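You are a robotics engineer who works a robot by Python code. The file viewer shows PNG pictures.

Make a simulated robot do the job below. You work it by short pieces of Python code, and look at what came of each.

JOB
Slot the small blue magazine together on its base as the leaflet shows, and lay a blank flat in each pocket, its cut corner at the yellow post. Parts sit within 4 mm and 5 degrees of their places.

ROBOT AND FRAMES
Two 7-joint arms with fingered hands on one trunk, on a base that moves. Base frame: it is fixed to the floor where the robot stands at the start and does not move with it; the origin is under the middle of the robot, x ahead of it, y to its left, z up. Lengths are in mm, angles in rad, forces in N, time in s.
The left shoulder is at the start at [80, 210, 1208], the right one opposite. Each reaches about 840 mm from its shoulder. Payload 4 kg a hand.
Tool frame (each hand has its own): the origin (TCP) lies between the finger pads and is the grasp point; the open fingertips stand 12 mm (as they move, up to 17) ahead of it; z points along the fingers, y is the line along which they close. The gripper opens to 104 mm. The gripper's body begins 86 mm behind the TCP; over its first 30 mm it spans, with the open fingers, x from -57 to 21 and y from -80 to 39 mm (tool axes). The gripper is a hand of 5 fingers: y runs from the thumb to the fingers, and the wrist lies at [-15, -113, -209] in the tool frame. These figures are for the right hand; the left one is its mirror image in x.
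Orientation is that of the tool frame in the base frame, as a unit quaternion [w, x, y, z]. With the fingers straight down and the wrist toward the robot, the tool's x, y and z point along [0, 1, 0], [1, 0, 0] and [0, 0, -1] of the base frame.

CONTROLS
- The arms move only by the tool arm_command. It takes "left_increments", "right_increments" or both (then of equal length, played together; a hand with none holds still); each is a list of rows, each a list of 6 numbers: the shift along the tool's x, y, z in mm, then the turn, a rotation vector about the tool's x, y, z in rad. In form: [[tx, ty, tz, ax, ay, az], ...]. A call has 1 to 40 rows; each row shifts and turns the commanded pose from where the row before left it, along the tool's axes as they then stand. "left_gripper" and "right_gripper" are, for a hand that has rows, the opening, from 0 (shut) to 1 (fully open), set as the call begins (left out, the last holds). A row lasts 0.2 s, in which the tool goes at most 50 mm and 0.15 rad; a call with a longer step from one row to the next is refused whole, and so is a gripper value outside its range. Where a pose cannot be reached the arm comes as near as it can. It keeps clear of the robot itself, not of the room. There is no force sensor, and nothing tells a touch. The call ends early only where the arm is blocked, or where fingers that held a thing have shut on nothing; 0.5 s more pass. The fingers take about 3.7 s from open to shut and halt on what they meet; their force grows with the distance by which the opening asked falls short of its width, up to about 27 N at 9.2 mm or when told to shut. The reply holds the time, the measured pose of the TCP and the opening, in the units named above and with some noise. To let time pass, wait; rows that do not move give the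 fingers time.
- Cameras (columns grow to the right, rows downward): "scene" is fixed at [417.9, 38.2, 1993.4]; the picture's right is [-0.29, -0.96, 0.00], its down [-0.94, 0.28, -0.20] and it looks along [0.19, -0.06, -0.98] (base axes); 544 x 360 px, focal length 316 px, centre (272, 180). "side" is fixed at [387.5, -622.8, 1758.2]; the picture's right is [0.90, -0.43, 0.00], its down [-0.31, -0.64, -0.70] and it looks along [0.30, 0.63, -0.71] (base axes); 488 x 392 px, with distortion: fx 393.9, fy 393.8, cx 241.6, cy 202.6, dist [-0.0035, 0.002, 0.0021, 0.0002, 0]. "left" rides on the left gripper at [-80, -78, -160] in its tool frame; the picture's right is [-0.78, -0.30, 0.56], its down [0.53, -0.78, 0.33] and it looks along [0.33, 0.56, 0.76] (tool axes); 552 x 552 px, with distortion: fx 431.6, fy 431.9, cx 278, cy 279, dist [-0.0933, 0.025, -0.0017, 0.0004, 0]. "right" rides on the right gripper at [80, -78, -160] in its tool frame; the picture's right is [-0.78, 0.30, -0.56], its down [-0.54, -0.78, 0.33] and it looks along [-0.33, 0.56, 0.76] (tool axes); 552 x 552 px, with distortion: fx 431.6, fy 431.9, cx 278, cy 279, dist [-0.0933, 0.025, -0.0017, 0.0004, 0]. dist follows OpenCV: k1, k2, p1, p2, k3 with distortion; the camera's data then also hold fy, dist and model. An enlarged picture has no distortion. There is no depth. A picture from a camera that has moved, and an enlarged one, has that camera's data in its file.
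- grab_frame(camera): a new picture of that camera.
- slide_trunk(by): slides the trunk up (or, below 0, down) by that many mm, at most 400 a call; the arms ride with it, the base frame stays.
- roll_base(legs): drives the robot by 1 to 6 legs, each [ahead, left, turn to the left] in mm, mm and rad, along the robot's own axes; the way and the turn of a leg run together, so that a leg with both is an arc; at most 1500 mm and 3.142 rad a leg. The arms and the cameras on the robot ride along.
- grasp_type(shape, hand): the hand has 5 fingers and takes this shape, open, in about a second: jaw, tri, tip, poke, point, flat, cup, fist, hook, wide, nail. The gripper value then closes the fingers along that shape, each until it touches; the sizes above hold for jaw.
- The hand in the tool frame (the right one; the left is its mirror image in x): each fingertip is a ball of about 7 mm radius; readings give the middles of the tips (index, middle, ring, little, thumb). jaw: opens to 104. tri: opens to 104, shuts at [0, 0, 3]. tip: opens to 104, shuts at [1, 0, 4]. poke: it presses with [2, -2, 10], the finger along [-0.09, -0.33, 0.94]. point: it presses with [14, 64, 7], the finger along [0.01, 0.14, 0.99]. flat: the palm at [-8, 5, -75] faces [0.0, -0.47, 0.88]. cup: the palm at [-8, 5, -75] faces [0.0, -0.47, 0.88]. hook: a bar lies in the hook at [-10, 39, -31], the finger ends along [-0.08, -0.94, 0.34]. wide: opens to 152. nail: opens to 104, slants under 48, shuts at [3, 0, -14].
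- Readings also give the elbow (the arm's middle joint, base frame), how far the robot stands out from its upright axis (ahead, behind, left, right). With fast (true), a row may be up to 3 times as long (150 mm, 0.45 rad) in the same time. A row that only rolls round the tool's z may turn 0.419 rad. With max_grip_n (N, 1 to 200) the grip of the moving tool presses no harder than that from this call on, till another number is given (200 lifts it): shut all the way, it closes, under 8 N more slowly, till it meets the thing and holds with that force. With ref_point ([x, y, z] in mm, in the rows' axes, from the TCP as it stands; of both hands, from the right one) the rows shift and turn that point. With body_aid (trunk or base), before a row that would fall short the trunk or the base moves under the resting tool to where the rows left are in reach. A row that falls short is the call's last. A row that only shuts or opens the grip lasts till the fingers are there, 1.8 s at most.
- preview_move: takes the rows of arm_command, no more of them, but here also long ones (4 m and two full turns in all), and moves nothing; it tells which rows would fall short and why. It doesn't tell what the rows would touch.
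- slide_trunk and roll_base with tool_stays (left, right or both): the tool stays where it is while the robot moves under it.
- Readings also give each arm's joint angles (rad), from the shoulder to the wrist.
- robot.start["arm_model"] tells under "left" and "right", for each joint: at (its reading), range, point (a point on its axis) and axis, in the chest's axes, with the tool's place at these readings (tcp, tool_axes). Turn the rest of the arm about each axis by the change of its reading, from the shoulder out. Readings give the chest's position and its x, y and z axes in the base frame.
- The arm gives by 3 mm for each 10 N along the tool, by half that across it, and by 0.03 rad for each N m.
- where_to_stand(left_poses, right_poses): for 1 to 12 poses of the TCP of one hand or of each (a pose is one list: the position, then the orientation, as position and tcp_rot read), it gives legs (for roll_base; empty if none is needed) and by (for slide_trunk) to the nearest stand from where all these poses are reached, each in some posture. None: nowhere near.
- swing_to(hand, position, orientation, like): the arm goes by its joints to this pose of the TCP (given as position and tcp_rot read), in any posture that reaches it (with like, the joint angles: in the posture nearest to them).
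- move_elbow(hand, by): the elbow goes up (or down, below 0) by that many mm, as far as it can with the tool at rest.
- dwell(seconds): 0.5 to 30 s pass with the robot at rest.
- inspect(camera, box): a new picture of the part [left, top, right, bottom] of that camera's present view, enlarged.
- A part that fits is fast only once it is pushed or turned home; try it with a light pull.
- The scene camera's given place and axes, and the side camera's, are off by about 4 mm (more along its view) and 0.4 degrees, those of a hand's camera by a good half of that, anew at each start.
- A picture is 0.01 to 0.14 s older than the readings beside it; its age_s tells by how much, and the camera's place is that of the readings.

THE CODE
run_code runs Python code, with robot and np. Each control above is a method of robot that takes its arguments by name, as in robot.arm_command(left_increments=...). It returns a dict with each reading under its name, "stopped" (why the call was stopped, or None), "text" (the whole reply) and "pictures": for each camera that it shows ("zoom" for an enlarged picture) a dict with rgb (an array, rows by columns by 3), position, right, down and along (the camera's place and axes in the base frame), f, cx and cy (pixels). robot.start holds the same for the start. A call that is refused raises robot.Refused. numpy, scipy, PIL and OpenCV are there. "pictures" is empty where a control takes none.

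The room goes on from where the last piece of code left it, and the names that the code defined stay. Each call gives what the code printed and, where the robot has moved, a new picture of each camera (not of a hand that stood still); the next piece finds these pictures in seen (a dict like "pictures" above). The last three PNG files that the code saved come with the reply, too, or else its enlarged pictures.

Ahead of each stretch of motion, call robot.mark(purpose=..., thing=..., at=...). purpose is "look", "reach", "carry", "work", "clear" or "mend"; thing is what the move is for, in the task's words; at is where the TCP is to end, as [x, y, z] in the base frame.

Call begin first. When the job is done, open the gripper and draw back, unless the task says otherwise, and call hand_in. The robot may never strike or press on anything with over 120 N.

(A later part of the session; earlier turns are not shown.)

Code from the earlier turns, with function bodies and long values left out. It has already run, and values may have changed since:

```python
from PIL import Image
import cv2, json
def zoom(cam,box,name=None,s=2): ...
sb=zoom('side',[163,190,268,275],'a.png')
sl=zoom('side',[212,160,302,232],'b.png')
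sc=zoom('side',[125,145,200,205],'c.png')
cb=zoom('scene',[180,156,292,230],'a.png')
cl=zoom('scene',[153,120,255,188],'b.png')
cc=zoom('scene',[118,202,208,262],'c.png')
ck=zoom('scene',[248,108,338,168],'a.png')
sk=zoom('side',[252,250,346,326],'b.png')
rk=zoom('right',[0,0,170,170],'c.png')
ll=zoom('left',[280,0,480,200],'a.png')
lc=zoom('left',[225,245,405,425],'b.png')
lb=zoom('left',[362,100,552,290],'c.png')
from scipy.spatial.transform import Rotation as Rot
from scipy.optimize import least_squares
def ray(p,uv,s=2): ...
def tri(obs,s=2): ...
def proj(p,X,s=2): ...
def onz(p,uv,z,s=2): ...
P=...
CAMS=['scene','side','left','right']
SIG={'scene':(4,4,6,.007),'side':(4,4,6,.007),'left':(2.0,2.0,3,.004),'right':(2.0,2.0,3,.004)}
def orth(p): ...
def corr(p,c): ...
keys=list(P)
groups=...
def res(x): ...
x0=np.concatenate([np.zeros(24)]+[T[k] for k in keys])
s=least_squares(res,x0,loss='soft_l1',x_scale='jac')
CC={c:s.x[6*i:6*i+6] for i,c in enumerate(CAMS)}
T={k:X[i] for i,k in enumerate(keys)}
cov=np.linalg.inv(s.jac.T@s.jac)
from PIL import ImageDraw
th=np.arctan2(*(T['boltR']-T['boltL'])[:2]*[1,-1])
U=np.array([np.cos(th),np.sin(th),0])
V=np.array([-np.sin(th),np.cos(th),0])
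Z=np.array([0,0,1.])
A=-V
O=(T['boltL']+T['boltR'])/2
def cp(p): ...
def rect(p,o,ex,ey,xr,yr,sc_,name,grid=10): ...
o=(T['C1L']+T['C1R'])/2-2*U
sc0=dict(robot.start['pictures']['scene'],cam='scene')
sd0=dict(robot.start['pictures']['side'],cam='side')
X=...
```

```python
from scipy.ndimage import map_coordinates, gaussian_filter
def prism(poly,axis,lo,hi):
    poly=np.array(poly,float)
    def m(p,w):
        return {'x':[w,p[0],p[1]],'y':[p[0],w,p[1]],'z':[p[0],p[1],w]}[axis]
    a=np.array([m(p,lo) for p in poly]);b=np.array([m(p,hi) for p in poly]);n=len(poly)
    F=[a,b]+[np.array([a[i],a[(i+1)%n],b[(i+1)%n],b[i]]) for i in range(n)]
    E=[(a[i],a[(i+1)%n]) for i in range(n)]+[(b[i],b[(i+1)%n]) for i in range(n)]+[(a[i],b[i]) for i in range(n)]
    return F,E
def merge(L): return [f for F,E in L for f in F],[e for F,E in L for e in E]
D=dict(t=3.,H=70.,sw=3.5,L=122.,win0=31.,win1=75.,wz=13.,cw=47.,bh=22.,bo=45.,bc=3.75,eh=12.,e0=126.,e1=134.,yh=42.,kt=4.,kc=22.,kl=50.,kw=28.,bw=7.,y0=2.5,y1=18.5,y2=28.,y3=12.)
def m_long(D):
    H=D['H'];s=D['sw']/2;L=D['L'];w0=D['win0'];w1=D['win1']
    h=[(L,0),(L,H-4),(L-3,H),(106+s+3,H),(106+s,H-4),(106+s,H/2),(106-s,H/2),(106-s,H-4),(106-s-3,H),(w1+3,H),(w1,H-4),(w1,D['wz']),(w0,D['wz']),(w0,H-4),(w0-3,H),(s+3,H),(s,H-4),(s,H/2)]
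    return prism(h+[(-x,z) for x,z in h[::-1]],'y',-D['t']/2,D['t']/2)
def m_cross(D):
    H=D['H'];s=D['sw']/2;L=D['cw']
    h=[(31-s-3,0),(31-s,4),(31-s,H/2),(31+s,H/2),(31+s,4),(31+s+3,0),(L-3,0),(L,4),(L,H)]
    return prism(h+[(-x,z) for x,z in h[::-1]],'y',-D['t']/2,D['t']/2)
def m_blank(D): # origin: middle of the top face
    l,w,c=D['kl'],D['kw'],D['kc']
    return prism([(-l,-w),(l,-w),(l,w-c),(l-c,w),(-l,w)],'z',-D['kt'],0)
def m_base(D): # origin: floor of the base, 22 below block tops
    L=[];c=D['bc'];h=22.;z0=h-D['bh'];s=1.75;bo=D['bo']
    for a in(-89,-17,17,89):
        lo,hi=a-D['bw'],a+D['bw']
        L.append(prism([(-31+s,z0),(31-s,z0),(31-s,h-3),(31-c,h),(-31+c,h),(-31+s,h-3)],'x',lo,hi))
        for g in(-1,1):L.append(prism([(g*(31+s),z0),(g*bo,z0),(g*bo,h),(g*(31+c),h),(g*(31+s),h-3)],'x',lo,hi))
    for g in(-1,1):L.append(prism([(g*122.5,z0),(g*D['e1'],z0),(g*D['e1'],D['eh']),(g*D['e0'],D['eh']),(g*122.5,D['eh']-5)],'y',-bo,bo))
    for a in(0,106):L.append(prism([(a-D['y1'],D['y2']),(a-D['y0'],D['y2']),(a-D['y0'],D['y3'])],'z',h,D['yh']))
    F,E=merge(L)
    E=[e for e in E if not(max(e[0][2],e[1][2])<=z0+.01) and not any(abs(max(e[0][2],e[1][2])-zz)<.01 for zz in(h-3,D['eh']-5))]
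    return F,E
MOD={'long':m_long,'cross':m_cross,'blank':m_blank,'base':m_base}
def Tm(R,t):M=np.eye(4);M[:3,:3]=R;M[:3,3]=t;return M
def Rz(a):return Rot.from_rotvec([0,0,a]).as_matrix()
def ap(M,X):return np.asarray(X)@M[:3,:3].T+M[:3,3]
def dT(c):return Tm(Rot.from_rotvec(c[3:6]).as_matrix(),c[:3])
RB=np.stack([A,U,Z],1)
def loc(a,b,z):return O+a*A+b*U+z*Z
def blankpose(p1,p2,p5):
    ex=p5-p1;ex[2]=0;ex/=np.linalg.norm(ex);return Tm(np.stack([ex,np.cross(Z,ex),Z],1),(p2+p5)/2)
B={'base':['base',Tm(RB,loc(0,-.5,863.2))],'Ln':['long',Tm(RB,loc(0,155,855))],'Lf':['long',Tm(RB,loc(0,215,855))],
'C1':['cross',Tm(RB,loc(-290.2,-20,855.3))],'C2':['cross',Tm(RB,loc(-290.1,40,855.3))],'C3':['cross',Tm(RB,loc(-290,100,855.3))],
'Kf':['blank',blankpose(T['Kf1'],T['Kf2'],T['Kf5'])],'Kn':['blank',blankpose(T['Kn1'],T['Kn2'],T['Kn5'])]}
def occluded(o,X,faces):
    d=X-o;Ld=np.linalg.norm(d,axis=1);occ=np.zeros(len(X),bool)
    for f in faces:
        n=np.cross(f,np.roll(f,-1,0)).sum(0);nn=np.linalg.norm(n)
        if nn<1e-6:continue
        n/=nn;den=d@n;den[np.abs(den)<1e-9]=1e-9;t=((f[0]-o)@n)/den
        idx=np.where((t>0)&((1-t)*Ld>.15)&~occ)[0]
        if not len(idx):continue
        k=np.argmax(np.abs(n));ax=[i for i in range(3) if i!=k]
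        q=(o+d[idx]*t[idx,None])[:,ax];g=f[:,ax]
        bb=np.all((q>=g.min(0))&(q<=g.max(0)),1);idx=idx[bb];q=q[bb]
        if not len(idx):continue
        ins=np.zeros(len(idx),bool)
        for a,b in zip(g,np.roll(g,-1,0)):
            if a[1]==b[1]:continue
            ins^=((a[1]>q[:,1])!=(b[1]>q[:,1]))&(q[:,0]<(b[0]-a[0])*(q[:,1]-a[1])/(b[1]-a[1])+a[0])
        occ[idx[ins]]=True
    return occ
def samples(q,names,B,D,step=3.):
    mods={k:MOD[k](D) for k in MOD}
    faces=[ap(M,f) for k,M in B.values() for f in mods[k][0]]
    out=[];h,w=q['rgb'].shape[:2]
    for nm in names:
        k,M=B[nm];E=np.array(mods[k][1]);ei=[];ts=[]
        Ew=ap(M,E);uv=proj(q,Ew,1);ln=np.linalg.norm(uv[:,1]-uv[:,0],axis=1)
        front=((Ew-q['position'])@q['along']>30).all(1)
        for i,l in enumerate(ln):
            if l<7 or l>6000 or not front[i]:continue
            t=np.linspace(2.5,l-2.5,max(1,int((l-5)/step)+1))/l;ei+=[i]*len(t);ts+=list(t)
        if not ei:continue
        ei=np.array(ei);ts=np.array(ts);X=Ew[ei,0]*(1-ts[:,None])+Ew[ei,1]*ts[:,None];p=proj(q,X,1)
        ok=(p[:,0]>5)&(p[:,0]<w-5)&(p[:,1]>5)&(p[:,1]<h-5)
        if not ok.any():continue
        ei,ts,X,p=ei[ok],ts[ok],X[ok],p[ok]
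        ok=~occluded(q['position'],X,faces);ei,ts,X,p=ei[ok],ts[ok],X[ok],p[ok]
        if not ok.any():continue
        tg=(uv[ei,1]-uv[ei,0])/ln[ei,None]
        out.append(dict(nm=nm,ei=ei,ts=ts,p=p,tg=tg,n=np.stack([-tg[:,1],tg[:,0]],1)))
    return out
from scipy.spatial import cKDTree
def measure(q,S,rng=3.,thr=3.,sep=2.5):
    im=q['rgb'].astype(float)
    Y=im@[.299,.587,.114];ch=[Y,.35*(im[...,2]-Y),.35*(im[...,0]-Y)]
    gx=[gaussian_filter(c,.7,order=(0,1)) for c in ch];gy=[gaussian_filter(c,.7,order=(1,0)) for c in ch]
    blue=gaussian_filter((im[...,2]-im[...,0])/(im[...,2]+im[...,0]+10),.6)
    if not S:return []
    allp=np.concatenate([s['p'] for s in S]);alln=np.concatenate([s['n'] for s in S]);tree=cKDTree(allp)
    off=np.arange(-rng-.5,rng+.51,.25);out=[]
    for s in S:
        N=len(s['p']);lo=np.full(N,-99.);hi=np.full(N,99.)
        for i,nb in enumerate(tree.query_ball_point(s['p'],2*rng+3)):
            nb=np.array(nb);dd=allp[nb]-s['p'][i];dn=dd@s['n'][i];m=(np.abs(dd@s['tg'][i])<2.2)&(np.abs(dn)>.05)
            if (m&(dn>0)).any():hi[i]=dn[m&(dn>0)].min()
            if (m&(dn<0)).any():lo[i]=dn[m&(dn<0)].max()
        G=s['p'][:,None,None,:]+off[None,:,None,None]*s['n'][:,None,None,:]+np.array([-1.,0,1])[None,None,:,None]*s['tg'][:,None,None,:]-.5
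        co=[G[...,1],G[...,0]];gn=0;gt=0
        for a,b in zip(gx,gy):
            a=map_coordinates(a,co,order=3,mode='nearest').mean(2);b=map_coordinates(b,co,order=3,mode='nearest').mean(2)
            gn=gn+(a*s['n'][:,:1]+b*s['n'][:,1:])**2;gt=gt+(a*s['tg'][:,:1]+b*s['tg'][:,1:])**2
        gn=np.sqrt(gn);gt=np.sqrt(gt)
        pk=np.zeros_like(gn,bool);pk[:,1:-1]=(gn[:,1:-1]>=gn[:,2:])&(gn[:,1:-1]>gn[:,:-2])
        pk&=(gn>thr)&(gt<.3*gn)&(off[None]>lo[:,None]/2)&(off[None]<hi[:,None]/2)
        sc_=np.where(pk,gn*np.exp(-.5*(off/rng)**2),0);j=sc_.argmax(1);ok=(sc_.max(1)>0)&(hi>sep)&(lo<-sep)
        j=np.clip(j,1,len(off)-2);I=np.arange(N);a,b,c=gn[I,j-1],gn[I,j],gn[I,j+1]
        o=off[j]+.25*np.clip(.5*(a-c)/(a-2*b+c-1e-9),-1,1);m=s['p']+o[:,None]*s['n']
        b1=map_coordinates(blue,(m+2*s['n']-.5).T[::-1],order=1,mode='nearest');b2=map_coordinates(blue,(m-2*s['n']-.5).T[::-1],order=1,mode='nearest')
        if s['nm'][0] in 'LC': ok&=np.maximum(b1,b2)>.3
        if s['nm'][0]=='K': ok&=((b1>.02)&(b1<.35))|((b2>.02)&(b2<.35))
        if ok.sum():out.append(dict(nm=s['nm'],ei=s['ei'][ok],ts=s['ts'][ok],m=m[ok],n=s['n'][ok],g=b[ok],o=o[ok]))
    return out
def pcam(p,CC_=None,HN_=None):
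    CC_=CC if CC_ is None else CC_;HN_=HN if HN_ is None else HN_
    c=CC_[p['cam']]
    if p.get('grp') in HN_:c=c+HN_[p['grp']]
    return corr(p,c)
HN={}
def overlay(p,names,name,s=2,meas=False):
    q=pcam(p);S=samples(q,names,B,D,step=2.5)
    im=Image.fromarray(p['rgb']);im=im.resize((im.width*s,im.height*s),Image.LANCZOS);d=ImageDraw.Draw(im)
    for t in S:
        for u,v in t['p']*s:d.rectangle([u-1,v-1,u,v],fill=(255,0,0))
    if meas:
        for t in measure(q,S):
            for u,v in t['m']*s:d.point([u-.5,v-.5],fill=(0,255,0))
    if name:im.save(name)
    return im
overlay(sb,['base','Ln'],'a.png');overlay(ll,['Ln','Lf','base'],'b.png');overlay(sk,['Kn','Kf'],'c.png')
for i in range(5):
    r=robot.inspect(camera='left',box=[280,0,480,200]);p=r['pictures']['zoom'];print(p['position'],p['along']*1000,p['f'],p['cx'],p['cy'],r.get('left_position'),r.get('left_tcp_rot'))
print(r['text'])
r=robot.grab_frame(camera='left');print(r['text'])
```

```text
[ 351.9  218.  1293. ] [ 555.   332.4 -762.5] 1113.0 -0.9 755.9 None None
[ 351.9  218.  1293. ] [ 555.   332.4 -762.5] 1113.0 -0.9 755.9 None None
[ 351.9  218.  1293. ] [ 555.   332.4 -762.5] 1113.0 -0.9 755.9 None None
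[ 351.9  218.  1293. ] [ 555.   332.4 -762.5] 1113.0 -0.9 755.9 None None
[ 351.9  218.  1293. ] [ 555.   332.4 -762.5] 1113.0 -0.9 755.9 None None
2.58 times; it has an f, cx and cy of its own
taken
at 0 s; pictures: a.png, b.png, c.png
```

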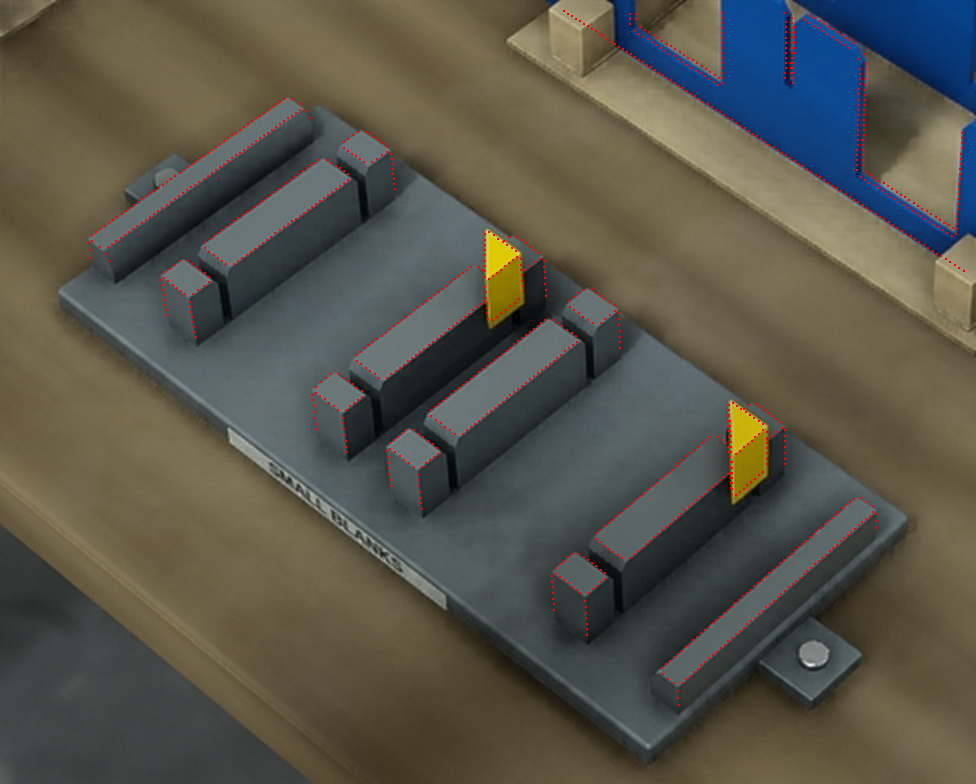

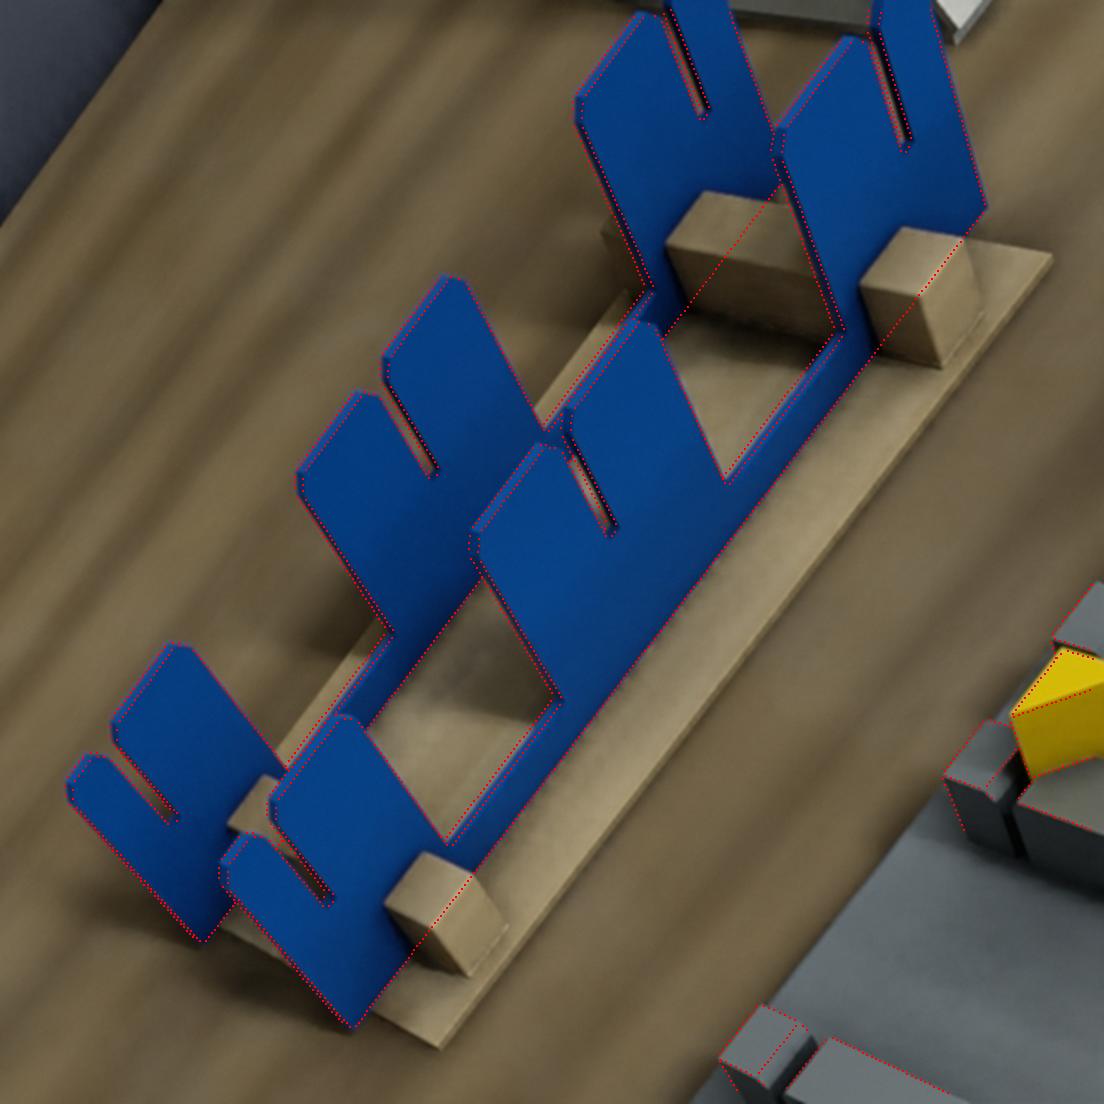

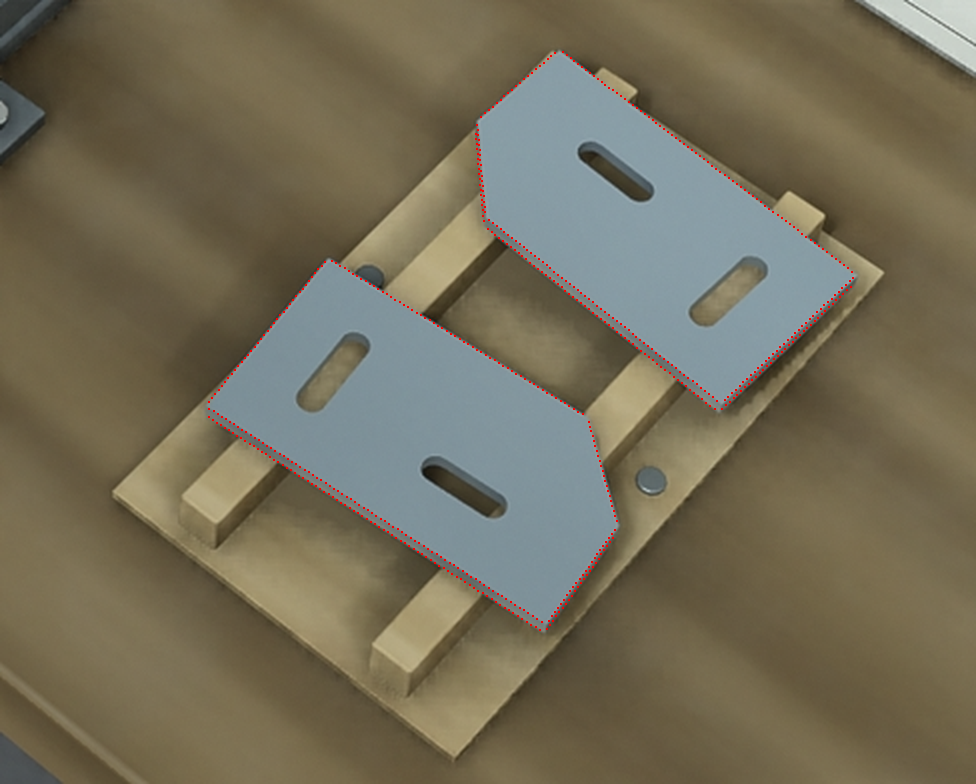

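```python
import time
GRP=[0]
def fullproj(p,X):
    X=np.asarray(X,float)-p['position'];z=X@p['along'];x=X@p['right']/z;y=X@p['down']/z
    if 'dist' in p:
        k1,k2,p1,p2,k3=p['dist'];r2=x*x+y*y;f=1+k1*r2+k2*r2*r2
        x,y=x*f+2*p1*x*y+p2*(r2+2*x*x),y*f+p1*(r2+2*y*y)+2*p2*x*y
    return np.stack([x*p['f']+p['cx'],y*p.get('fy',p['f'])+p['cy']],-1)
FULL={'scene':sc0,'side':sd0}
def full(cam):
    if cam in FULL:return FULL[cam]
    p=robot.grab_frame(camera=cam)['pictures'][cam];p['cam']=cam;p['grp']=(cam,GRP[0]);return p
def shot(cam,X,zf=6,f=None):
    f=full(cam) if f is None else f;h,w=f['rgb'].shape[:2];u,v=fullproj(pcam(f),X);bw,bh=w/zf,h/zf
    l=float(np.clip(u-bw/2,0,w-bw));t=float(np.clip(v-bh/2,0,h-bh))
    p=robot.inspect(camera=cam,box=[int(l),int(t),int(l)+int(bw),int(t)+int(bh)])['pictures']['zoom'];p['cam']=cam
    if cam in('left','right'):p['grp']=(cam,GRP[0]);HN.setdefault(p['grp'],np.zeros(6))
    return p
HSIG=np.array([.5,.5,.5,.0015,.0015,.0015])
def fit(views,free,cams=(),dims=(),grps=(),rngs=(4,2.5,1.5),verbose=True,prior=None,hsig=None):
    # views: list of (picture, names to measure, names present); free: {name: dof mask}
    global D
    hs=HSIG if hsig is None else hsig
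    for rng in rngs:
        obs=[]
        for p,names,pres in views:
            q=pcam(p);Bp={k:B[k] for k in set(pres)|set(names)}
            ms=measure(q,samples(q,names,Bp,D),rng)
            for m in ms:
                cnt=np.bincount(m['ei'])[m['ei']];m['w']=1/np.sqrt(1+cnt/4.)*np.minimum(1,m['g']/8)
            obs.append((p,ms))
        fn=list(free);idx={};n=0
        for k in fn:idx[k]=(n,np.where(np.array(free[k]))[0]);n+=len(idx[k][1])
        for c in list(cams)+list(grps):idx[c]=n;n+=6
        for d_ in dims:idx['d'+d_]=n;n+=1
        sc6=np.array([1,1,1,.005,.005,.005])
        def unpack(x):
            B2={k:v[1] for k,v in B.items()};C2=dict(CC);H2=dict(HN);D2=dict(D)
            for k in fn:
                c=np.zeros(6);i,m=idx[k];c[m]=x[i:i+len(m)];B2[k]=B[k][1]@dT(c*sc6)
            for c in cams:C2[c]=CC[c]+x[idx[c]:idx[c]+6]*sc6
            for c in grps:H2[c]=HN[c]+x[idx[c]:idx[c]+6]*sc6
            for d_ in dims:D2[d_]=D[d_]+x[idx['d'+d_]]
            return B2,C2,H2,D2
        E0={k:np.array(MOD[k](D)[1]) for k in MOD}
        def raw(x):
            B2,C2,H2,D2=unpack(x);E=E0 if D2==D else {k:np.array(MOD[k](D2)[1]) for k in MOD};R=[]
            for p,ms in obs:
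                q=pcam(p,C2,H2)
                for m in ms:
                    e=E[B[m['nm']][0]][m['ei']];X=ap(B2[m['nm']],e[:,0]*(1-m['ts'][:,None])+e[:,1]*m['ts'][:,None])
                    R.append(((proj(q,X,1)-m['m'])*m['n']).sum(1))
            pr=[C2[c]/np.array(list(SIG[c][:3])+[SIG[c][3]]*3) for c in cams]+[H2[g]/hs for g in grps]+[x/30]
            if prior:pr.append(prior(B2,C2,H2))
            return R,np.concatenate(pr)
        W=np.concatenate([m['w'] for p,ms in obs for m in ms])/.4;x=np.zeros(n)
        R,pr=raw(x);r0=np.concatenate(R+[pr]);J=np.zeros((len(r0),n))
        for i in range(n):
            e=np.zeros(n);e[i]=1e-3;R,pr=raw(e);J[:,i]=(np.concatenate(R+[pr])-r0)/1e-3
        for it in range(12):
            r=r0+J@x;cs=max(.5,rng*.8*.7**it);w=np.concatenate([W/np.sqrt(1+(r[:len(W)]/cs)**2),np.ones(len(pr))])
            x=np.linalg.lstsq(J*w[:,None],-r0*w,rcond=None)[0]
        sd=np.sqrt(np.diag(np.linalg.inv((J*w[:,None]).T@(J*w[:,None]))))
        R,pr=raw(x);B2,C2,H2,D2=unpack(x)
        for k in fn:B[k][1]=B2[k]
        CC.update(C2);HN.update(H2);D=D2
    if verbose:
        i=0;txt=[]
        for p,ms in obs:
            for m in ms:txt.append('%s/%s n%d %.2f'%(p['cam'],m['nm'],len(R[i]),np.median(np.abs(R[i]))));i+=1
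        print('; '.join(txt))
        for k in fn:
            i,m=idx[k];print(k,desc(B[k][1]),'sd',sd[i:i+len(m)]*np.array([1,1,1,.286,.286,.286])[m])
        for c in cams:print(c,CC[c][:3],np.degrees(CC[c][3:]))
        for c in grps:print(c,HN[c][:3],np.degrees(HN[c][3:]))
        if dims:print({k:round(float(D[k]),2) for k in dims})
def desc(M,ref=None):
    ref=Tm(RB,O) if ref is None else ref;m=np.linalg.inv(ref)@M
    return '%s rpy %s'%(m[:3,3],Rot.from_matrix(m[:3,:3]).as_euler('xyz',degrees=True))
ALL=list(B);F6=[1]*6;F4=[1,1,1,0,0,1]
V0=[]
for cam in('scene','side'):
    for X in [loc(-60,0,880),loc(60,0,880),loc(-55,185,890),loc(55,185,890),loc(-290,40,890),loc(302,37,870)]:
        V0.append((shot(cam,X),ALL,ALL))
fl=full('left')
for X in [loc(-70,0,880),loc(20,20,880),loc(-70,185,890),loc(70,185,890),loc(-290,0,890),loc(-290,80,890)]:V0.append((shot('left',X,4,fl),ALL,ALL))
V0.append((shot('right',loc(320,37,870),4),ALL,ALL))
t0=time.time()
free={k:(F4 if k[0] in'bK' else F6) for k in ALL}
for k in('Kf','Kn'):pass
fit(V0,free,cams=CAMS,grps=list(HN),dims=['t','H','sw','L','win0','win1','wz','cw','bo','bc','eh','e0','e1','yh','kt','kc','kl','kw','bw','y0','y1','y2','y3'])
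print(time.time()-t0)
```

```text
scene/base n556 0.05; scene/Ln n46 0.09; scene/base n558 0.05; scene/Ln n119 0.13; scene/base n91 0.06; scene/Ln n339 0.12; scene/Lf n314 0.14; scene/base n78 0.05; scene/Ln n296 0.13; scene/Lf n354 0.13; scene/base n44 0.05; scene/C1 n60 0.19; scene/C2 n163 0.20; scene/C3 n165 0.19; scene/base n19 0.05; scene/Kf n79 0.06; scene/Kn n67 0.11; side/base n549 0.06; side/Ln n84 0.11; side/C2 n15 0.07; side/base n604 0.05; side/Ln n109 0.12; side/base n26 0.07; side/Ln n504 0.17; side/Lf n404 0.14; side/base n7 0.11; side/Ln n481 0.10; side/Lf n505 0.15; side/base n44 0.37; side/C1 n222 0.11; side/C2 n218 0.07; side/C3 n219 0.09; side/Kf n227 0.05; side/Kn n188 0.05; left/base n859 0.08; left/Ln n6 0.08; left/base n753 0.10; left/Ln n184 0.07; left/Ln n605 0.14; left/Lf n502 0.16; left/base n113 0.15; left/Ln n801 0.11; left/Lf n612 0.15; left/C1 n411 0.22; left/C2 n382 0.18; left/C3 n92 0.13; left/C1 n174 0.27; left/C2 n388 0.14; left/C3 n357 0.07; right/Kf n318 0.05; right/Kn n255 0.05
base [ -0.03   1.33 864.18] rpy [0.   0.   0.03] sd [1.53 1.5  1.75 0.13]
Ln [ -0.11 156.4  857.07] rpy [ 0.08 -0.01  0.02] sd [1.7  1.5  1.76 0.06 0.03 0.13]
Lf [ -0.13 216.45 857.  ] rpy [ 0.08 -0.01  0.03] sd [1.77 1.51 1.76 0.07 0.03 0.13]
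C1 [-290.01  -18.81  857.04] rpy [0.06 0.04 0.05] sd [1.52 1.75 1.76 0.06 0.08 0.14]
C2 [-290.07   41.28  856.98] rpy [0.09 0.02 0.04] sd [1.57 1.75 1.76 0.06 0.07 0.14]
C3 [-290.11  101.33  856.98] rpy [0.12 0.05 0.07] sd [1.63 1.75 1.76 0.07 0.07 0.14]
Kf [301.49  83.36 871.85] rpy [  0.     0.   175.99] sd [1.63 1.52 1.78 0.16]
Kn [301.2   -4.24 871.75] rpy [0.   0.   4.76] sd [1.52 1.55 1.76 0.16]
scene [ 1.67  2.54 -1.01] [ 0.55  0.36 -0.09]
side [-1.83 -0.32 -1.23] [ 0.13 -0.2  -0.15]
left [-0.74 -1.47  2.13] [-0.1  -0.16 -0.05]
right [-0.35  0.69 -0.31] [-0.02 -0.    0.01]
('left', 0) [-0.05 -0.09  0.06] [-0.01 -0.02 -0.01]
('right', 0) [-0.02  0.04 -0.01] [-0. -0.  0.]
{'t': 2.97, 'H': 70.03, 'sw': 3.88, 'L': 121.97, 'win0': 30.96, 'win1': 75.03, 'wz': 11.95, 'cw': 46.95, 'bo': 44.97, 'bc': 3.81, 'eh': 11.89, 'e0': 125.89, 'e1': 134.04, 'yh': 42.87, 'kt': 4.18, 'kc': 22.09, 'kl': 50.1, 'kw': 28.09, 'bw': 7.09, 'y0': 2.51, 'y1': 18.34, 'y2': 28.33, 'y3': 12.42}
14.403137683868408
at 0 s; pictures: 045_zoom.png, 046_zoom.png, 048_zoom.png
```

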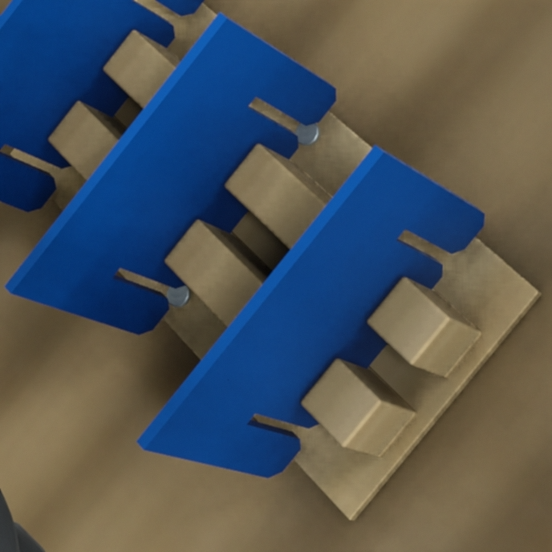

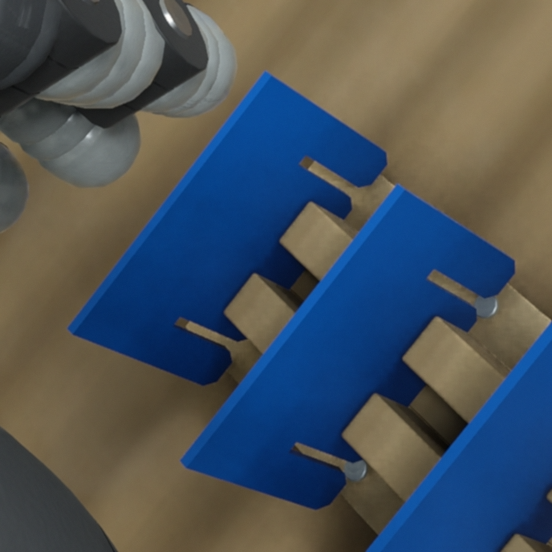

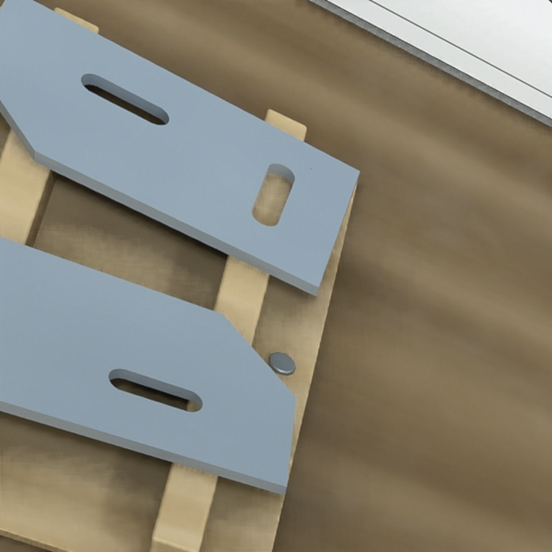

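```python
D.update(t=3.,H=70.,sw=3.85,L=122.,win0=31.,win1=75.,wz=12.,cw=47.)
AM=robot.start['arm_model']
def fk(h,q,pts=False):
    m=AM[h];M=np.eye(4);Ps=[]
    for i in range(7):
        ax=np.array(m['axis'][i]);ax/=np.linalg.norm(ax);p=np.array(m['point'][i]);Ps.append(ap(M,p))
        R=cv2.Rodrigues(ax*(q[i]-m['at'][i]))[0];M=M@Tm(R,p-R@p)
    Rt=np.array(m['tool_axes']).T;u_,_,v_=np.linalg.svd(Rt)
    M=M@Tm(u_@v_,m['tcp'])
    return (M,np.array(Ps)) if pts else M
RD=np.array([[0,1,0],[1,0,0],[0,0,-1.]]).T
def down(yaw_deg):return Rz(th+np.radians(yaw_deg))@RD
def ik(h,Mt,q0,wm=.3):
    lo,hi=np.array(AM[h]['range']).T;mid=(lo+hi)/2;hw=(hi-lo)/2
    def f(q):
        M=fk(h,q);return np.concatenate([(M[:3,3]-Mt[:3,3])/3,cv2.Rodrigues(M[:3,:3].T@Mt[:3,:3])[0].ravel()*100,wm*((q-mid)/hw)**4])
    s=least_squares(f,np.clip(q0,lo+1e-3,hi-1e-3),bounds=(lo,hi),max_nfev=60)
    return s.x,np.linalg.norm(s.fun[:6]),np.min(np.minimum(s.x-lo,hi-s.x))
for uv in [(238,125),(323,65)]:
    X=onz(pcam(sc0),uv,854,1);print('leaflet foot',(X-O)@A,(X-O)@U)
X=tri([(pcam(sc0),(201,59)),(pcam(sd0),(340,135))],1)[0];print('leaflet top',(X-O)@A,(X-O)@U,X[2])
for uv in [(283,276),(302,268),(268,279),(337,289),(249,325)]:print(onz(pcam(sc0),uv,250,1))
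poses={'left':[('Lf',0,216,912,0),('Lfup',0,216,1000,0),('Pn',0,-30,919,0),('C1',-290,-19,917,0),('C1up',-290,-19,1010,0),('C3',-290,101,917,0),('PL',-106,0,924,-90),('PLup',-106,0,1010,-90),('PR',106,0,924,-90)],
'right':[('Kn',301,-4,870,5),('Kf',301,83,870,-4),('P1',-53,0,890,0),('P2r',53,0,890,180),('P2rup',53,0,960,180),('Kfr',301,83,870,176)]}
rng_=np.random.default_rng(0)
t0=time.time()
for (ra,rb,dz) in [(0,-450,0),(0,-430,120)]:
    Ch=Tm(Rz(th),loc(ra,rb,1209+dz));print('stand',ra,rb,dz)
    for h in poses:
        lo,hi=np.array(AM[h]['range']).T;q=np.array(AM[h]['at'])
        for nm,a,b,z,y in poses[h]:
            Mt=np.linalg.inv(Ch)@Tm(down(y),loc(a,b,z))
            q1,e,mg=ik(h,Mt,q);tag=''
            if e>.3:
                c=[ik(h,Mt,rng_.uniform(lo,hi)) for _ in range(5)];c.sort(key=lambda t:(t[1]>.3,-t[2] if t[1]<=.3 else t[1]));q1,e,mg=c[0];tag='other'
            q=q1;print(h,nm,q1,'%.1f %.2f'%(e,mg),tag,fk(h,q1,True)[1][3])
print(time.time()-t0)
```

```text
leaflet foot 168.93361468347152 205.74964937672547
leaflet foot 589.8757279477355 194.57036027938767
leaflet top 167.34713044915418 348.2304893205977 1115.3037239208822
[252.95  13.58 250.  ]
[262.68 -95.49 250.  ]
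[261.4   94.04 250.  ]
[ 107.77 -239.    250.  ]
[ 72.73 252.43 250.  ]
stand 0 -450 0
left Lf [ 0.05  1.23 -1.25  0.91  0.62 -1.16  0.9 ] 0.0 0.84  [ 356.43  242.22 -105.07]
left Lfup [ 0.04  1.35 -1.12  0.96  0.66 -1.34  0.82] 0.0 0.67  [366.57 239.29 -73.95]
left Pn [ 0.3   0.94 -1.46  1.92  0.34 -1.76  1.34] 0.0 0.25  [ 302.14  299.9  -176.92]
left C1 [ 1.4   0.52 -1.24  2.07  0.5  -1.52  0.13] 0.0 0.46  [  82.34  353.15 -263.68]
left C1up [ 1.27  0.95 -1.11  2.12  0.85 -1.66  0.43] 0.0 0.35  [ 130.75  443.85 -180.08]
left C3 [ 1.01  0.86 -1.15  1.63  0.63 -1.31  0.32] 0.0 0.69  [ 180.67  407.91 -200.21]
left PL [ 0.81  1.08 -1.35  1.57  1.58 -1.36 -0.91] 0.0 0.65  [ 245.21  413.06 -143.13]
left PLup [ 0.77  1.28 -1.24  1.6   1.74 -1.45 -0.79] 0.0 0.56  [268.11 422.44 -91.56]
left PR [ 0.2   1.3  -1.52  1.35  1.61 -0.99 -0.53] 0.0 0.86  [356.1  287.55 -78.9 ]
right Kn [-0.64  1.15  1.82  1.92 -0.44 -1.43 -1.51] 0.0 0.57  [ 285.82  -29.34 -117.56]
right Kf [-0.61  1.15  1.68  1.65 -0.57 -1.19 -1.14] 0.0 0.82  [ 290.96  -36.11 -118.53]
right P1 [-1.43  1.77  2.21  1.66 -1.56 -0.3  -0.27] 0.0 0.36  [100.55  80.58  71.57]
right P2r [ 0.07  1.51 -1.95  0.86 -0.93  1.73  0.74] 0.0 0.28 other [ 374.61 -249.85  -10.87]
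right P2rup [ 0.09  1.67 -1.96  0.93 -0.8   1.8   0.78] 0.0 0.21  [ 371.56 -255.87   37.9 ]
right Kfr [ 0.26  1.38 -1.9   0.24 -1.26  1.96  0.04] 0.0 0.05  [ 358.07 -304.72  -48.48]
stand 0 -430 120
left Lf [-0.05  0.92 -0.98  0.8   0.25 -0.99  0.85] 0.0 0.76  [ 308.89  215.16 -190.61]
left Lfup [-0.13  0.9  -0.58  0.98  0.08 -1.25  0.64] 0.0 0.76  [ 301.45  190.44 -198.48]
left Pn [ 0.08  0.11 -0.89  1.77 -0.38 -1.39  0.81] 0.0 0.62  [  97.15  226.8  -299.08]
left C1 [ 0.55 -0.09 -0.13  1.91  0.25 -1.23 -0.43] 0.0 0.66  [  37.23  187.88 -296.87]
left C1up [ 0.6   0.09 -0.2   2.1   0.25 -1.58 -0.31] 0.0 0.43  [  81.97  217.55 -300.11]
left C3 [ 0.51  0.3  -0.29  1.52  0.22 -1.17 -0.21] 0.0 0.83  [ 136.03  248.69 -291.75]
left PL [ 0.56  0.42 -0.73  1.47  0.92 -1.63 -1.29] 0.0 0.37  [ 162.44  278.67 -279.38]
left PLup [ 0.82  0.82 -1.22  1.62  1.34 -1.5  -0.96] 0.0 0.51  [ 210.28  378.62 -209.32]
left PR [ 0.17  0.85 -1.31  1.25  1.21 -1.02 -0.7 ] 0.0 0.99  [ 291.86  265.97 -201.96]
right Kn [-0.72  0.88  2.06  1.71 -0.11 -1.23 -1.58] 0.0 0.51  [ 244.2   -41.11 -183.26]
right Kf [-0.69  0.59  1.53  1.47 -0.13 -1.04 -0.86] 0.0 0.96  [ 193.63  -88.2  -248.32]
right P1 [-1.29  0.28  0.61  1.49 -0.57 -1.21  0.72] 0.0 0.57  [  84.77 -142.99 -292.62]
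right P2r [-0.71  1.26  1.99  0.71  1.44  1.71 -0.03] 0.0 0.29 other [282.89  -8.09 -83.06]
right P2rup [-0.77  1.46  2.07  0.9   1.27  1.75 -0.1 ] 0.0 0.25  [280.25   9.63 -22.77]
right Kfr [ 0.13  1.14  1.47  0.03  1.62  1.78 -0.09] 2.9 0.00 other [ 349.73 -226.5  -124.75]
1.506385087966919
at 0 s; pictures: none, as the robot has not moved
```

```python
def simpath(h,Ch,q,way,n=14):
    worst=(0,9);
    for w0,w1 in zip(way[:-1],way[1:]):
        for s_ in np.linspace(0,1,n+1)[1:]:
            a,b,z,y=np.array(w0)*(1-s_)+np.array(w1)*s_
            q,e,mg=ik(h,np.linalg.inv(Ch)@Tm(down(y),loc(a,b,z)),q);worst=(max(worst[0],e),min(worst[1],mg))
    return q,worst
for (ra,rb,dz) in [(0,-450,0),(0,-450,80),(-40,-440,80),(40,-440,80)]:
    Ch=Tm(Rz(th),loc(ra,rb,1209+dz));print('stand',ra,rb,dz)
    for q0 in (np.array(AM['right']['at']),np.array([.5,1,-1.2,1.6,.6,-1.3,.6])):
        q0,e,mg=ik('right',np.linalg.inv(Ch)@Tm(down(-4),loc(301,83,870)),q0)
        for pa in(-53,53):
            for y in(180,-180):
                q,w=simpath('right',Ch,q0,[(301,83,870,-4),(301,83,970,-4),(pa,0,970,y),(pa,0,890,y)])
                print('  ',q0[2]>0,pa,y,q,'%.1f %.2f'%w,fk('right',q,True)[1][3])
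```

```text
stand 0 -450 0
   True -53 180 [-0.75  1.49  2.05  0.5  -1.78 -1.9  -2.85] 0.0 0.03 [285.07   5.77 -14.88]
   True -53 -180 [-0.94  1.46  1.79  0.96 -1.57 -1.92  3.  ] 20.9 0.00 [236.07  43.   -27.2 ]
   True 53 180 [-0.57  1.68  2.57  0.77 -2.41 -1.71 -3.  ] 5.6 0.00 [320.53 -41.89  50.6 ]
   True 53 -180 [-0.79  1.39  1.69  0.9  -1.58 -2.01  3.  ] 1.6 0.00 [270.41  13.87 -50.27]
   False -53 180 [-0.27  1.4  -1.68  0.5   2.04 -1.83 -2.35] 0.0 0.10 [ 367.5  -151.73  -48.9 ]
   False -53 -180 [-0.34  1.34 -2.57  0.03  2.8  -2.    3.  ] 64.6 0.00 [ 359.82 -122.39  -49.85]
   False 53 180 [ 0.09  1.44 -1.8   0.86  2.08 -1.78 -2.37] 0.0 0.14 [ 372.07 -256.54  -32.33]
   False 53 -180 [-0.2   1.32 -2.57  0.03  2.71 -2.01  3.  ] 54.0 0.00 [ 368.17 -163.15  -56.65]
stand 0 -450 80
   True -53 180 [-0.63  1.25  1.7   0.22 -1.38 -1.83 -2.75] 0.0 0.12 [295.59 -25.07 -89.91]
   True -53 -180 [-0.9   1.37  1.93  0.89 -1.57 -1.74  3.  ] 23.3 0.00 [245.64  32.35 -53.58]
   True 53 180 [-0.53  1.47  2.57  0.61 -2.35 -1.63 -3.  ] 5.6 0.00 [331.02 -50.6  -13.08]
   True 53 -180 [-0.75  1.29  1.81  0.82 -1.57 -1.83  3.  ] 5.5 0.00 [274.68   1.51 -79.  ]
   False -53 180 [-0.41  1.23 -1.49  0.22  1.79 -1.79 -2.53] 0.0 0.17 [ 344.24 -117.58 -100.86]
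   False -53 -180 [-0.9   1.37  1.93  0.89 -1.57 -1.74  3.  ] 23.3 0.00 [245.64  32.35 -53.58]
   False 53 180 [ 0.03  1.26 -1.76  0.7   1.91 -1.72 -2.47] 0.0 0.23 [ 363.04 -237.43  -87.56]
   False 53 -180 [-0.75  1.29  1.81  0.82 -1.57 -1.83  3.  ] 5.5 0.00 [274.67   1.51 -79.01]
stand -40 -440 80
   True -53 180 [-0.73  1.33  1.99  0.56 -1.69 -1.79 -2.98] 0.0 0.00 [282.46  -0.47 -62.79]
   True -53 -180 [-0.88  1.34  1.89  0.9  -1.57 -1.78  3.  ] 15.1 0.00 [249.65  27.27 -62.79]
   True 53 180 [-0.48  1.46  2.57  0.62 -2.4  -1.65 -3.  ] 13.0 0.00 [337.71 -62.07 -16.11]
   True 53 -180 [-0.7   1.33  1.95  0.85 -1.75 -1.77  2.97] 0.0 0.03 [290.31  -8.28 -62.2 ]
   False -53 180 [-0.17  1.24 -1.67  0.56  1.91 -1.73 -2.42] 0.0 0.23 [ 360.67 -182.13  -94.57]
   False -53 -180 [-0.88  1.34  1.89  0.9  -1.57 -1.78  3.  ] 15.1 0.00 [249.65  27.27 -62.79]
   False 53 180 [ 0.17  1.28 -1.82  0.85  1.92 -1.7  -2.47] 0.0 0.24 [ 357.91 -278.97  -81.35]
   False 53 -180 [-0.7   1.33  1.95  0.85 -1.75 -1.77  2.97] 0.0 0.03 [290.31  -8.28 -62.21]
stand 40 -440 80
   True -53 180 [-0.61  1.24  1.12  0.03 -0.76 -1.8  -2.58] 1.3 0.00 [ 297.81  -35.7  -104.54]
   True -53 -180 [-0.96  1.39  1.99  0.92 -1.57 -1.69  3.  ] 29.2 0.00 [232.24  43.05 -43.75]
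   True 53 180 [-0.63  1.47  2.49  0.65 -2.22 -1.62 -3.  ] 0.3 0.00 [312.31 -24.07 -12.19]
   True 53 -180 [-0.84  1.32  1.86  0.89 -1.57 -1.8   3.  ] 10.7 0.00 [256.69  20.12 -69.29]
   False -53 180 [-0.57  1.24 -1.06  0.03  1.41 -1.79 -2.55] 1.3 0.00 [ 322.17  -72.92 -105.8 ]
   False -53 -180 [-0.96  1.39  1.99  0.92 -1.57 -1.69  3.  ] 29.2 0.00 [232.25  43.05 -43.74]
   False 53 180 [-0.07  1.25 -1.71  0.65  1.92 -1.71 -2.42] 0.0 0.24 [ 362.99 -208.96  -91.75]
   False 53 -180 [-0.84  1.32  1.86  0.89 -1.57 -1.8   3.  ] 10.7 0.00 [256.69  20.12 -69.29]
at 0 s; pictures: none, as the robot has not moved
```

```python
ST=dict(robot.start)
def upd(r,show=True):
    ST.update({k:v for k,v in r.items() if k!='pictures'});GRP[0]+=1
    if r['stopped']:print('STOPPED',r['stopped'])
    return r
robot.mark(purpose='reach',thing='long blue plate',at=[float(v) for v in loc(0,156,912)])
d=loc(-20,-440,0)-np.array([-1.3,-1,0]);v=Rz(-th/2)@d/np.sinc(th/2/np.pi)
r=upd(robot.roll_base(legs=[[float(v[0]),float(v[1]),float(th)]]))
r=upd(robot.slide_trunk(by=100))
r=upd(robot.grasp_type(shape='tri',hand='left'));print(r['text'])
```

```text
clock: 5.0
left_position: [506.1, 392.0, 1232.7]
left_tcp_rot: [-0.001, 0.558, 0.83, -0.001]
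left_opening: 102.2
left_shape: tri
left_fingertips: [[-7.6, 57.9, 2.8], [9.4, 59.3, 4.1], [24.8, -7.0, -52.2], [36.7, -8.6, -55.7], [-0.3, -59.3, 1.5]]
left_joint angles: [1.023, 1.246, -0.646, 2.007, 1.1, -2.014, 0.494]
left_elbow: [248.6, 460.4, 1198.7]
right_position: [847.7, -260.9, 1237.4]
right_tcp_rot: [0.0, 0.558, 0.83, -0.001]
right_opening: 103.7
right_shape: jaw
right_fingertips: [[6.1, 58.0, 2.6], [-11.0, 59.1, 3.9], [-28.0, 58.7, 0.1], [-43.4, 57.2, -19.3], [-0.1, -58.6, 1.8]]
right_joint angles: [-0.108, 1.831, 1.34, 1.499, -1.175, -1.691, -1.332]
right_elbow: [619.1, -53.7, 1381.4]
trunk travel left (down, up): [-683.0, 157.0]
robot x, y, heading: [217.5, -43.9, 0.388]
stands out: [576.0, 270.0, 531.0, 499.0]
chest position: [221.9, -44.0, 1307.0]
chest axes: [[0.926, 0.3774, -0.0027], [-0.3774, 0.926, -0.0004], [0.0023, 0.0014, 1.0]]
at 5 s; pictures: scene, right, left, side
```

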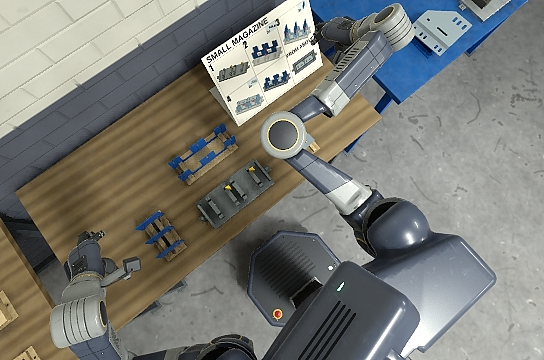

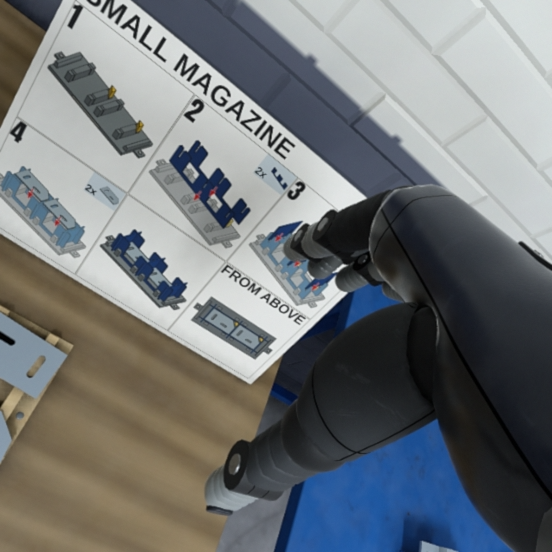

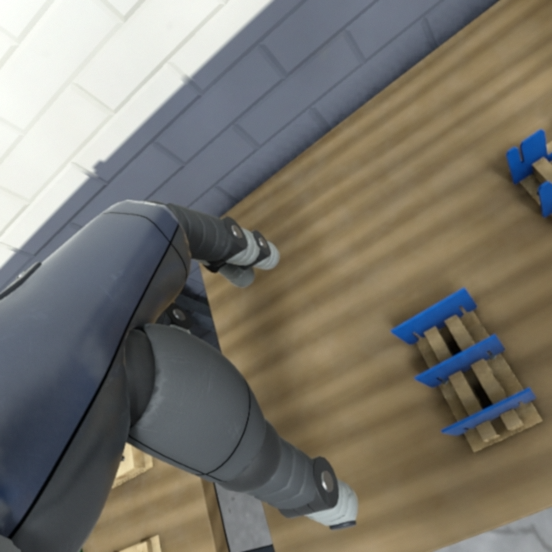

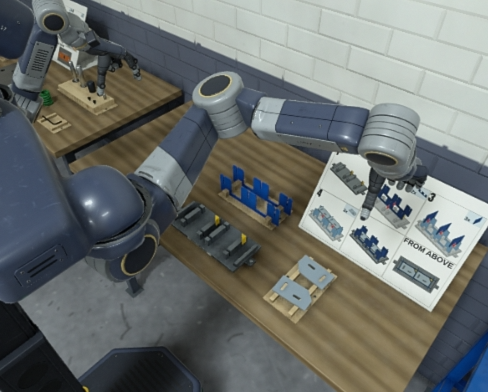

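```python
fl=full('left')
V1=[(shot('left',loc(-290,40,890),3,fl),ALL,ALL),(shot('left',loc(-100,190,890),4,fl),ALL,ALL),(shot('right',loc(330,60,870),3.5),ALL,ALL)]
def pose(h):
    q=ST[h+'_tcp_rot'];return Tm(Rot.from_quat([q[1],q[2],q[3],q[0]]).as_matrix(),ST[h+'_position'])
def rv(R):return Rot.from_matrix(R).as_rotvec()
def plan(M0,way,vmax=42,acc=12,wmax=.13,blend=40,v_end=None,slow=None):
    # way: list of 4x4; corners are rounded; returns list of poses, one a row
    Ms=[M0]+list(way);Pn=np.array([m[:3,3] for m in Ms]);n=len(Ms)-1
    rvs=[rv(Ms[i][:3,:3].T@Ms[i+1][:3,:3]) for i in range(n)]
    L=np.array([max(np.linalg.norm(Pn[i+1]-Pn[i]),np.linalg.norm(rvs[i])*vmax/wmax,1e-3) for i in range(n)]);cs=np.r_[0,np.cumsum(L)]
    def lin(s):
        i=min(n-1,max(0,np.searchsorted(cs,s,'right')-1));t=(s-cs[i])/L[i]
        return Pn[i]*(1-t)+Pn[i+1]*t,Ms[i][:3,:3]@Rot.from_rotvec(rvs[i]*t).as_matrix()
    def at(s):
        for i in range(1,n):
            b=min(blend,L[i-1]*.45,L[i]*.45)
            if abs(s-cs[i])<b:
                t=(s-cs[i]+b)/(2*b);p0,R0=lin(cs[i]-b*(1-t));p1,R1=lin(cs[i]+b*t)
                return Tm(R0@Rot.from_rotvec(rv(R0.T@R1)*t).as_matrix(),p0*(1-t)+p1*t)
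        p,R=lin(s);return Tm(R,p)
    S=np.linspace(0,cs[-1],2001);Sm=(S[1:]+S[:-1])/2
    v=np.minimum(vmax,np.minimum(np.sqrt(2*acc*Sm),np.sqrt(2*acc*(cs[-1]-Sm))))
    for s0,s1,vs in (slow or []):
        if s0<0:s0,s1=cs[-1]+s0,cs[-1]+s1
        dist=np.maximum(0,np.maximum(s0-Sm,Sm-s1));v=np.minimum(v,np.sqrt(vs**2+2*acc*dist))
    t=np.r_[0,np.cumsum(np.diff(S)/v)];N=max(1,int(np.ceil(t[-1])))
    return [at(np.interp(t[-1]*k/N,t,S)) for k in range(1,N+1)]
def rows(M0,Ms):
    out=[]
    for M in Ms:
        d=np.linalg.inv(M0)@M;out.append([round(float(x),3) for x in d[:3,3]]+[round(float(x),5) for x in rv(d[:3,:3])]);M0=M
    return out
CMD={'left':pose('left'),'right':pose('right')}
def state(h):
    M=pose(h);print(h,'tcp',RB.T@(M[:3,3]-O),'err to cmd',RB.T@(M[:3,3]-CMD[h][:3,3]),np.degrees(RB.T@rv(M[:3,:3]@CMD[h][:3,:3].T)),'open',ST[h+'_opening'],'\n tips',ST[h+'_fingertips'],'\n q',ST[h+'_joint angles'],'chest',ST['chest position'],'t',ST['clock'])
def go(h,way,grip=None,prev=False,pad=0,extra={},**kw):
    Ms=plan(CMD[h],way,**kw);rw=rows(CMD[h],Ms)+[[0.]*6]*pad
    if prev:
        r=robot.preview_move(**{h+'_increments':rw});print(len(rw),r['text']);return r
    a={h+'_increments':rw};a.update(extra)
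    if grip is not None:a[h+'_gripper']=grip
    r=upd(robot.arm_command(**a));CMD[h]=Ms[-1];print(len(rw),'rows');state(h)
    if r['stopped']:print(r['text']);CMD[h]=pose(h)
    return r
def gl(nm,dz=0):
    return Tm(down(0),ap(B[nm][1],[5,0,55+dz]))
r=go('left',[gl('Ln',130),gl('Ln',50),gl('Ln',0)],prev=True)
print(r.keys())
```

```text
17 every row is in reach
left fingertips at the last pose, as now bent (base frame): [[837.0, 170.0, 910.0], [832.0, 186.0, 909.0], [765.0, 176.0, 965.0], [758.0, 186.0, 969.0], [726.0, 133.0, 911.0]]
dict_keys(['stopped', 'text', 'every row is in reach', 'left fingertips at the last pose, as now bent (base frame)', 'pictures'])
at 5 s; pictures: scene, side, 054_zoom.png, 055_zoom.png, 057_zoom.png
```

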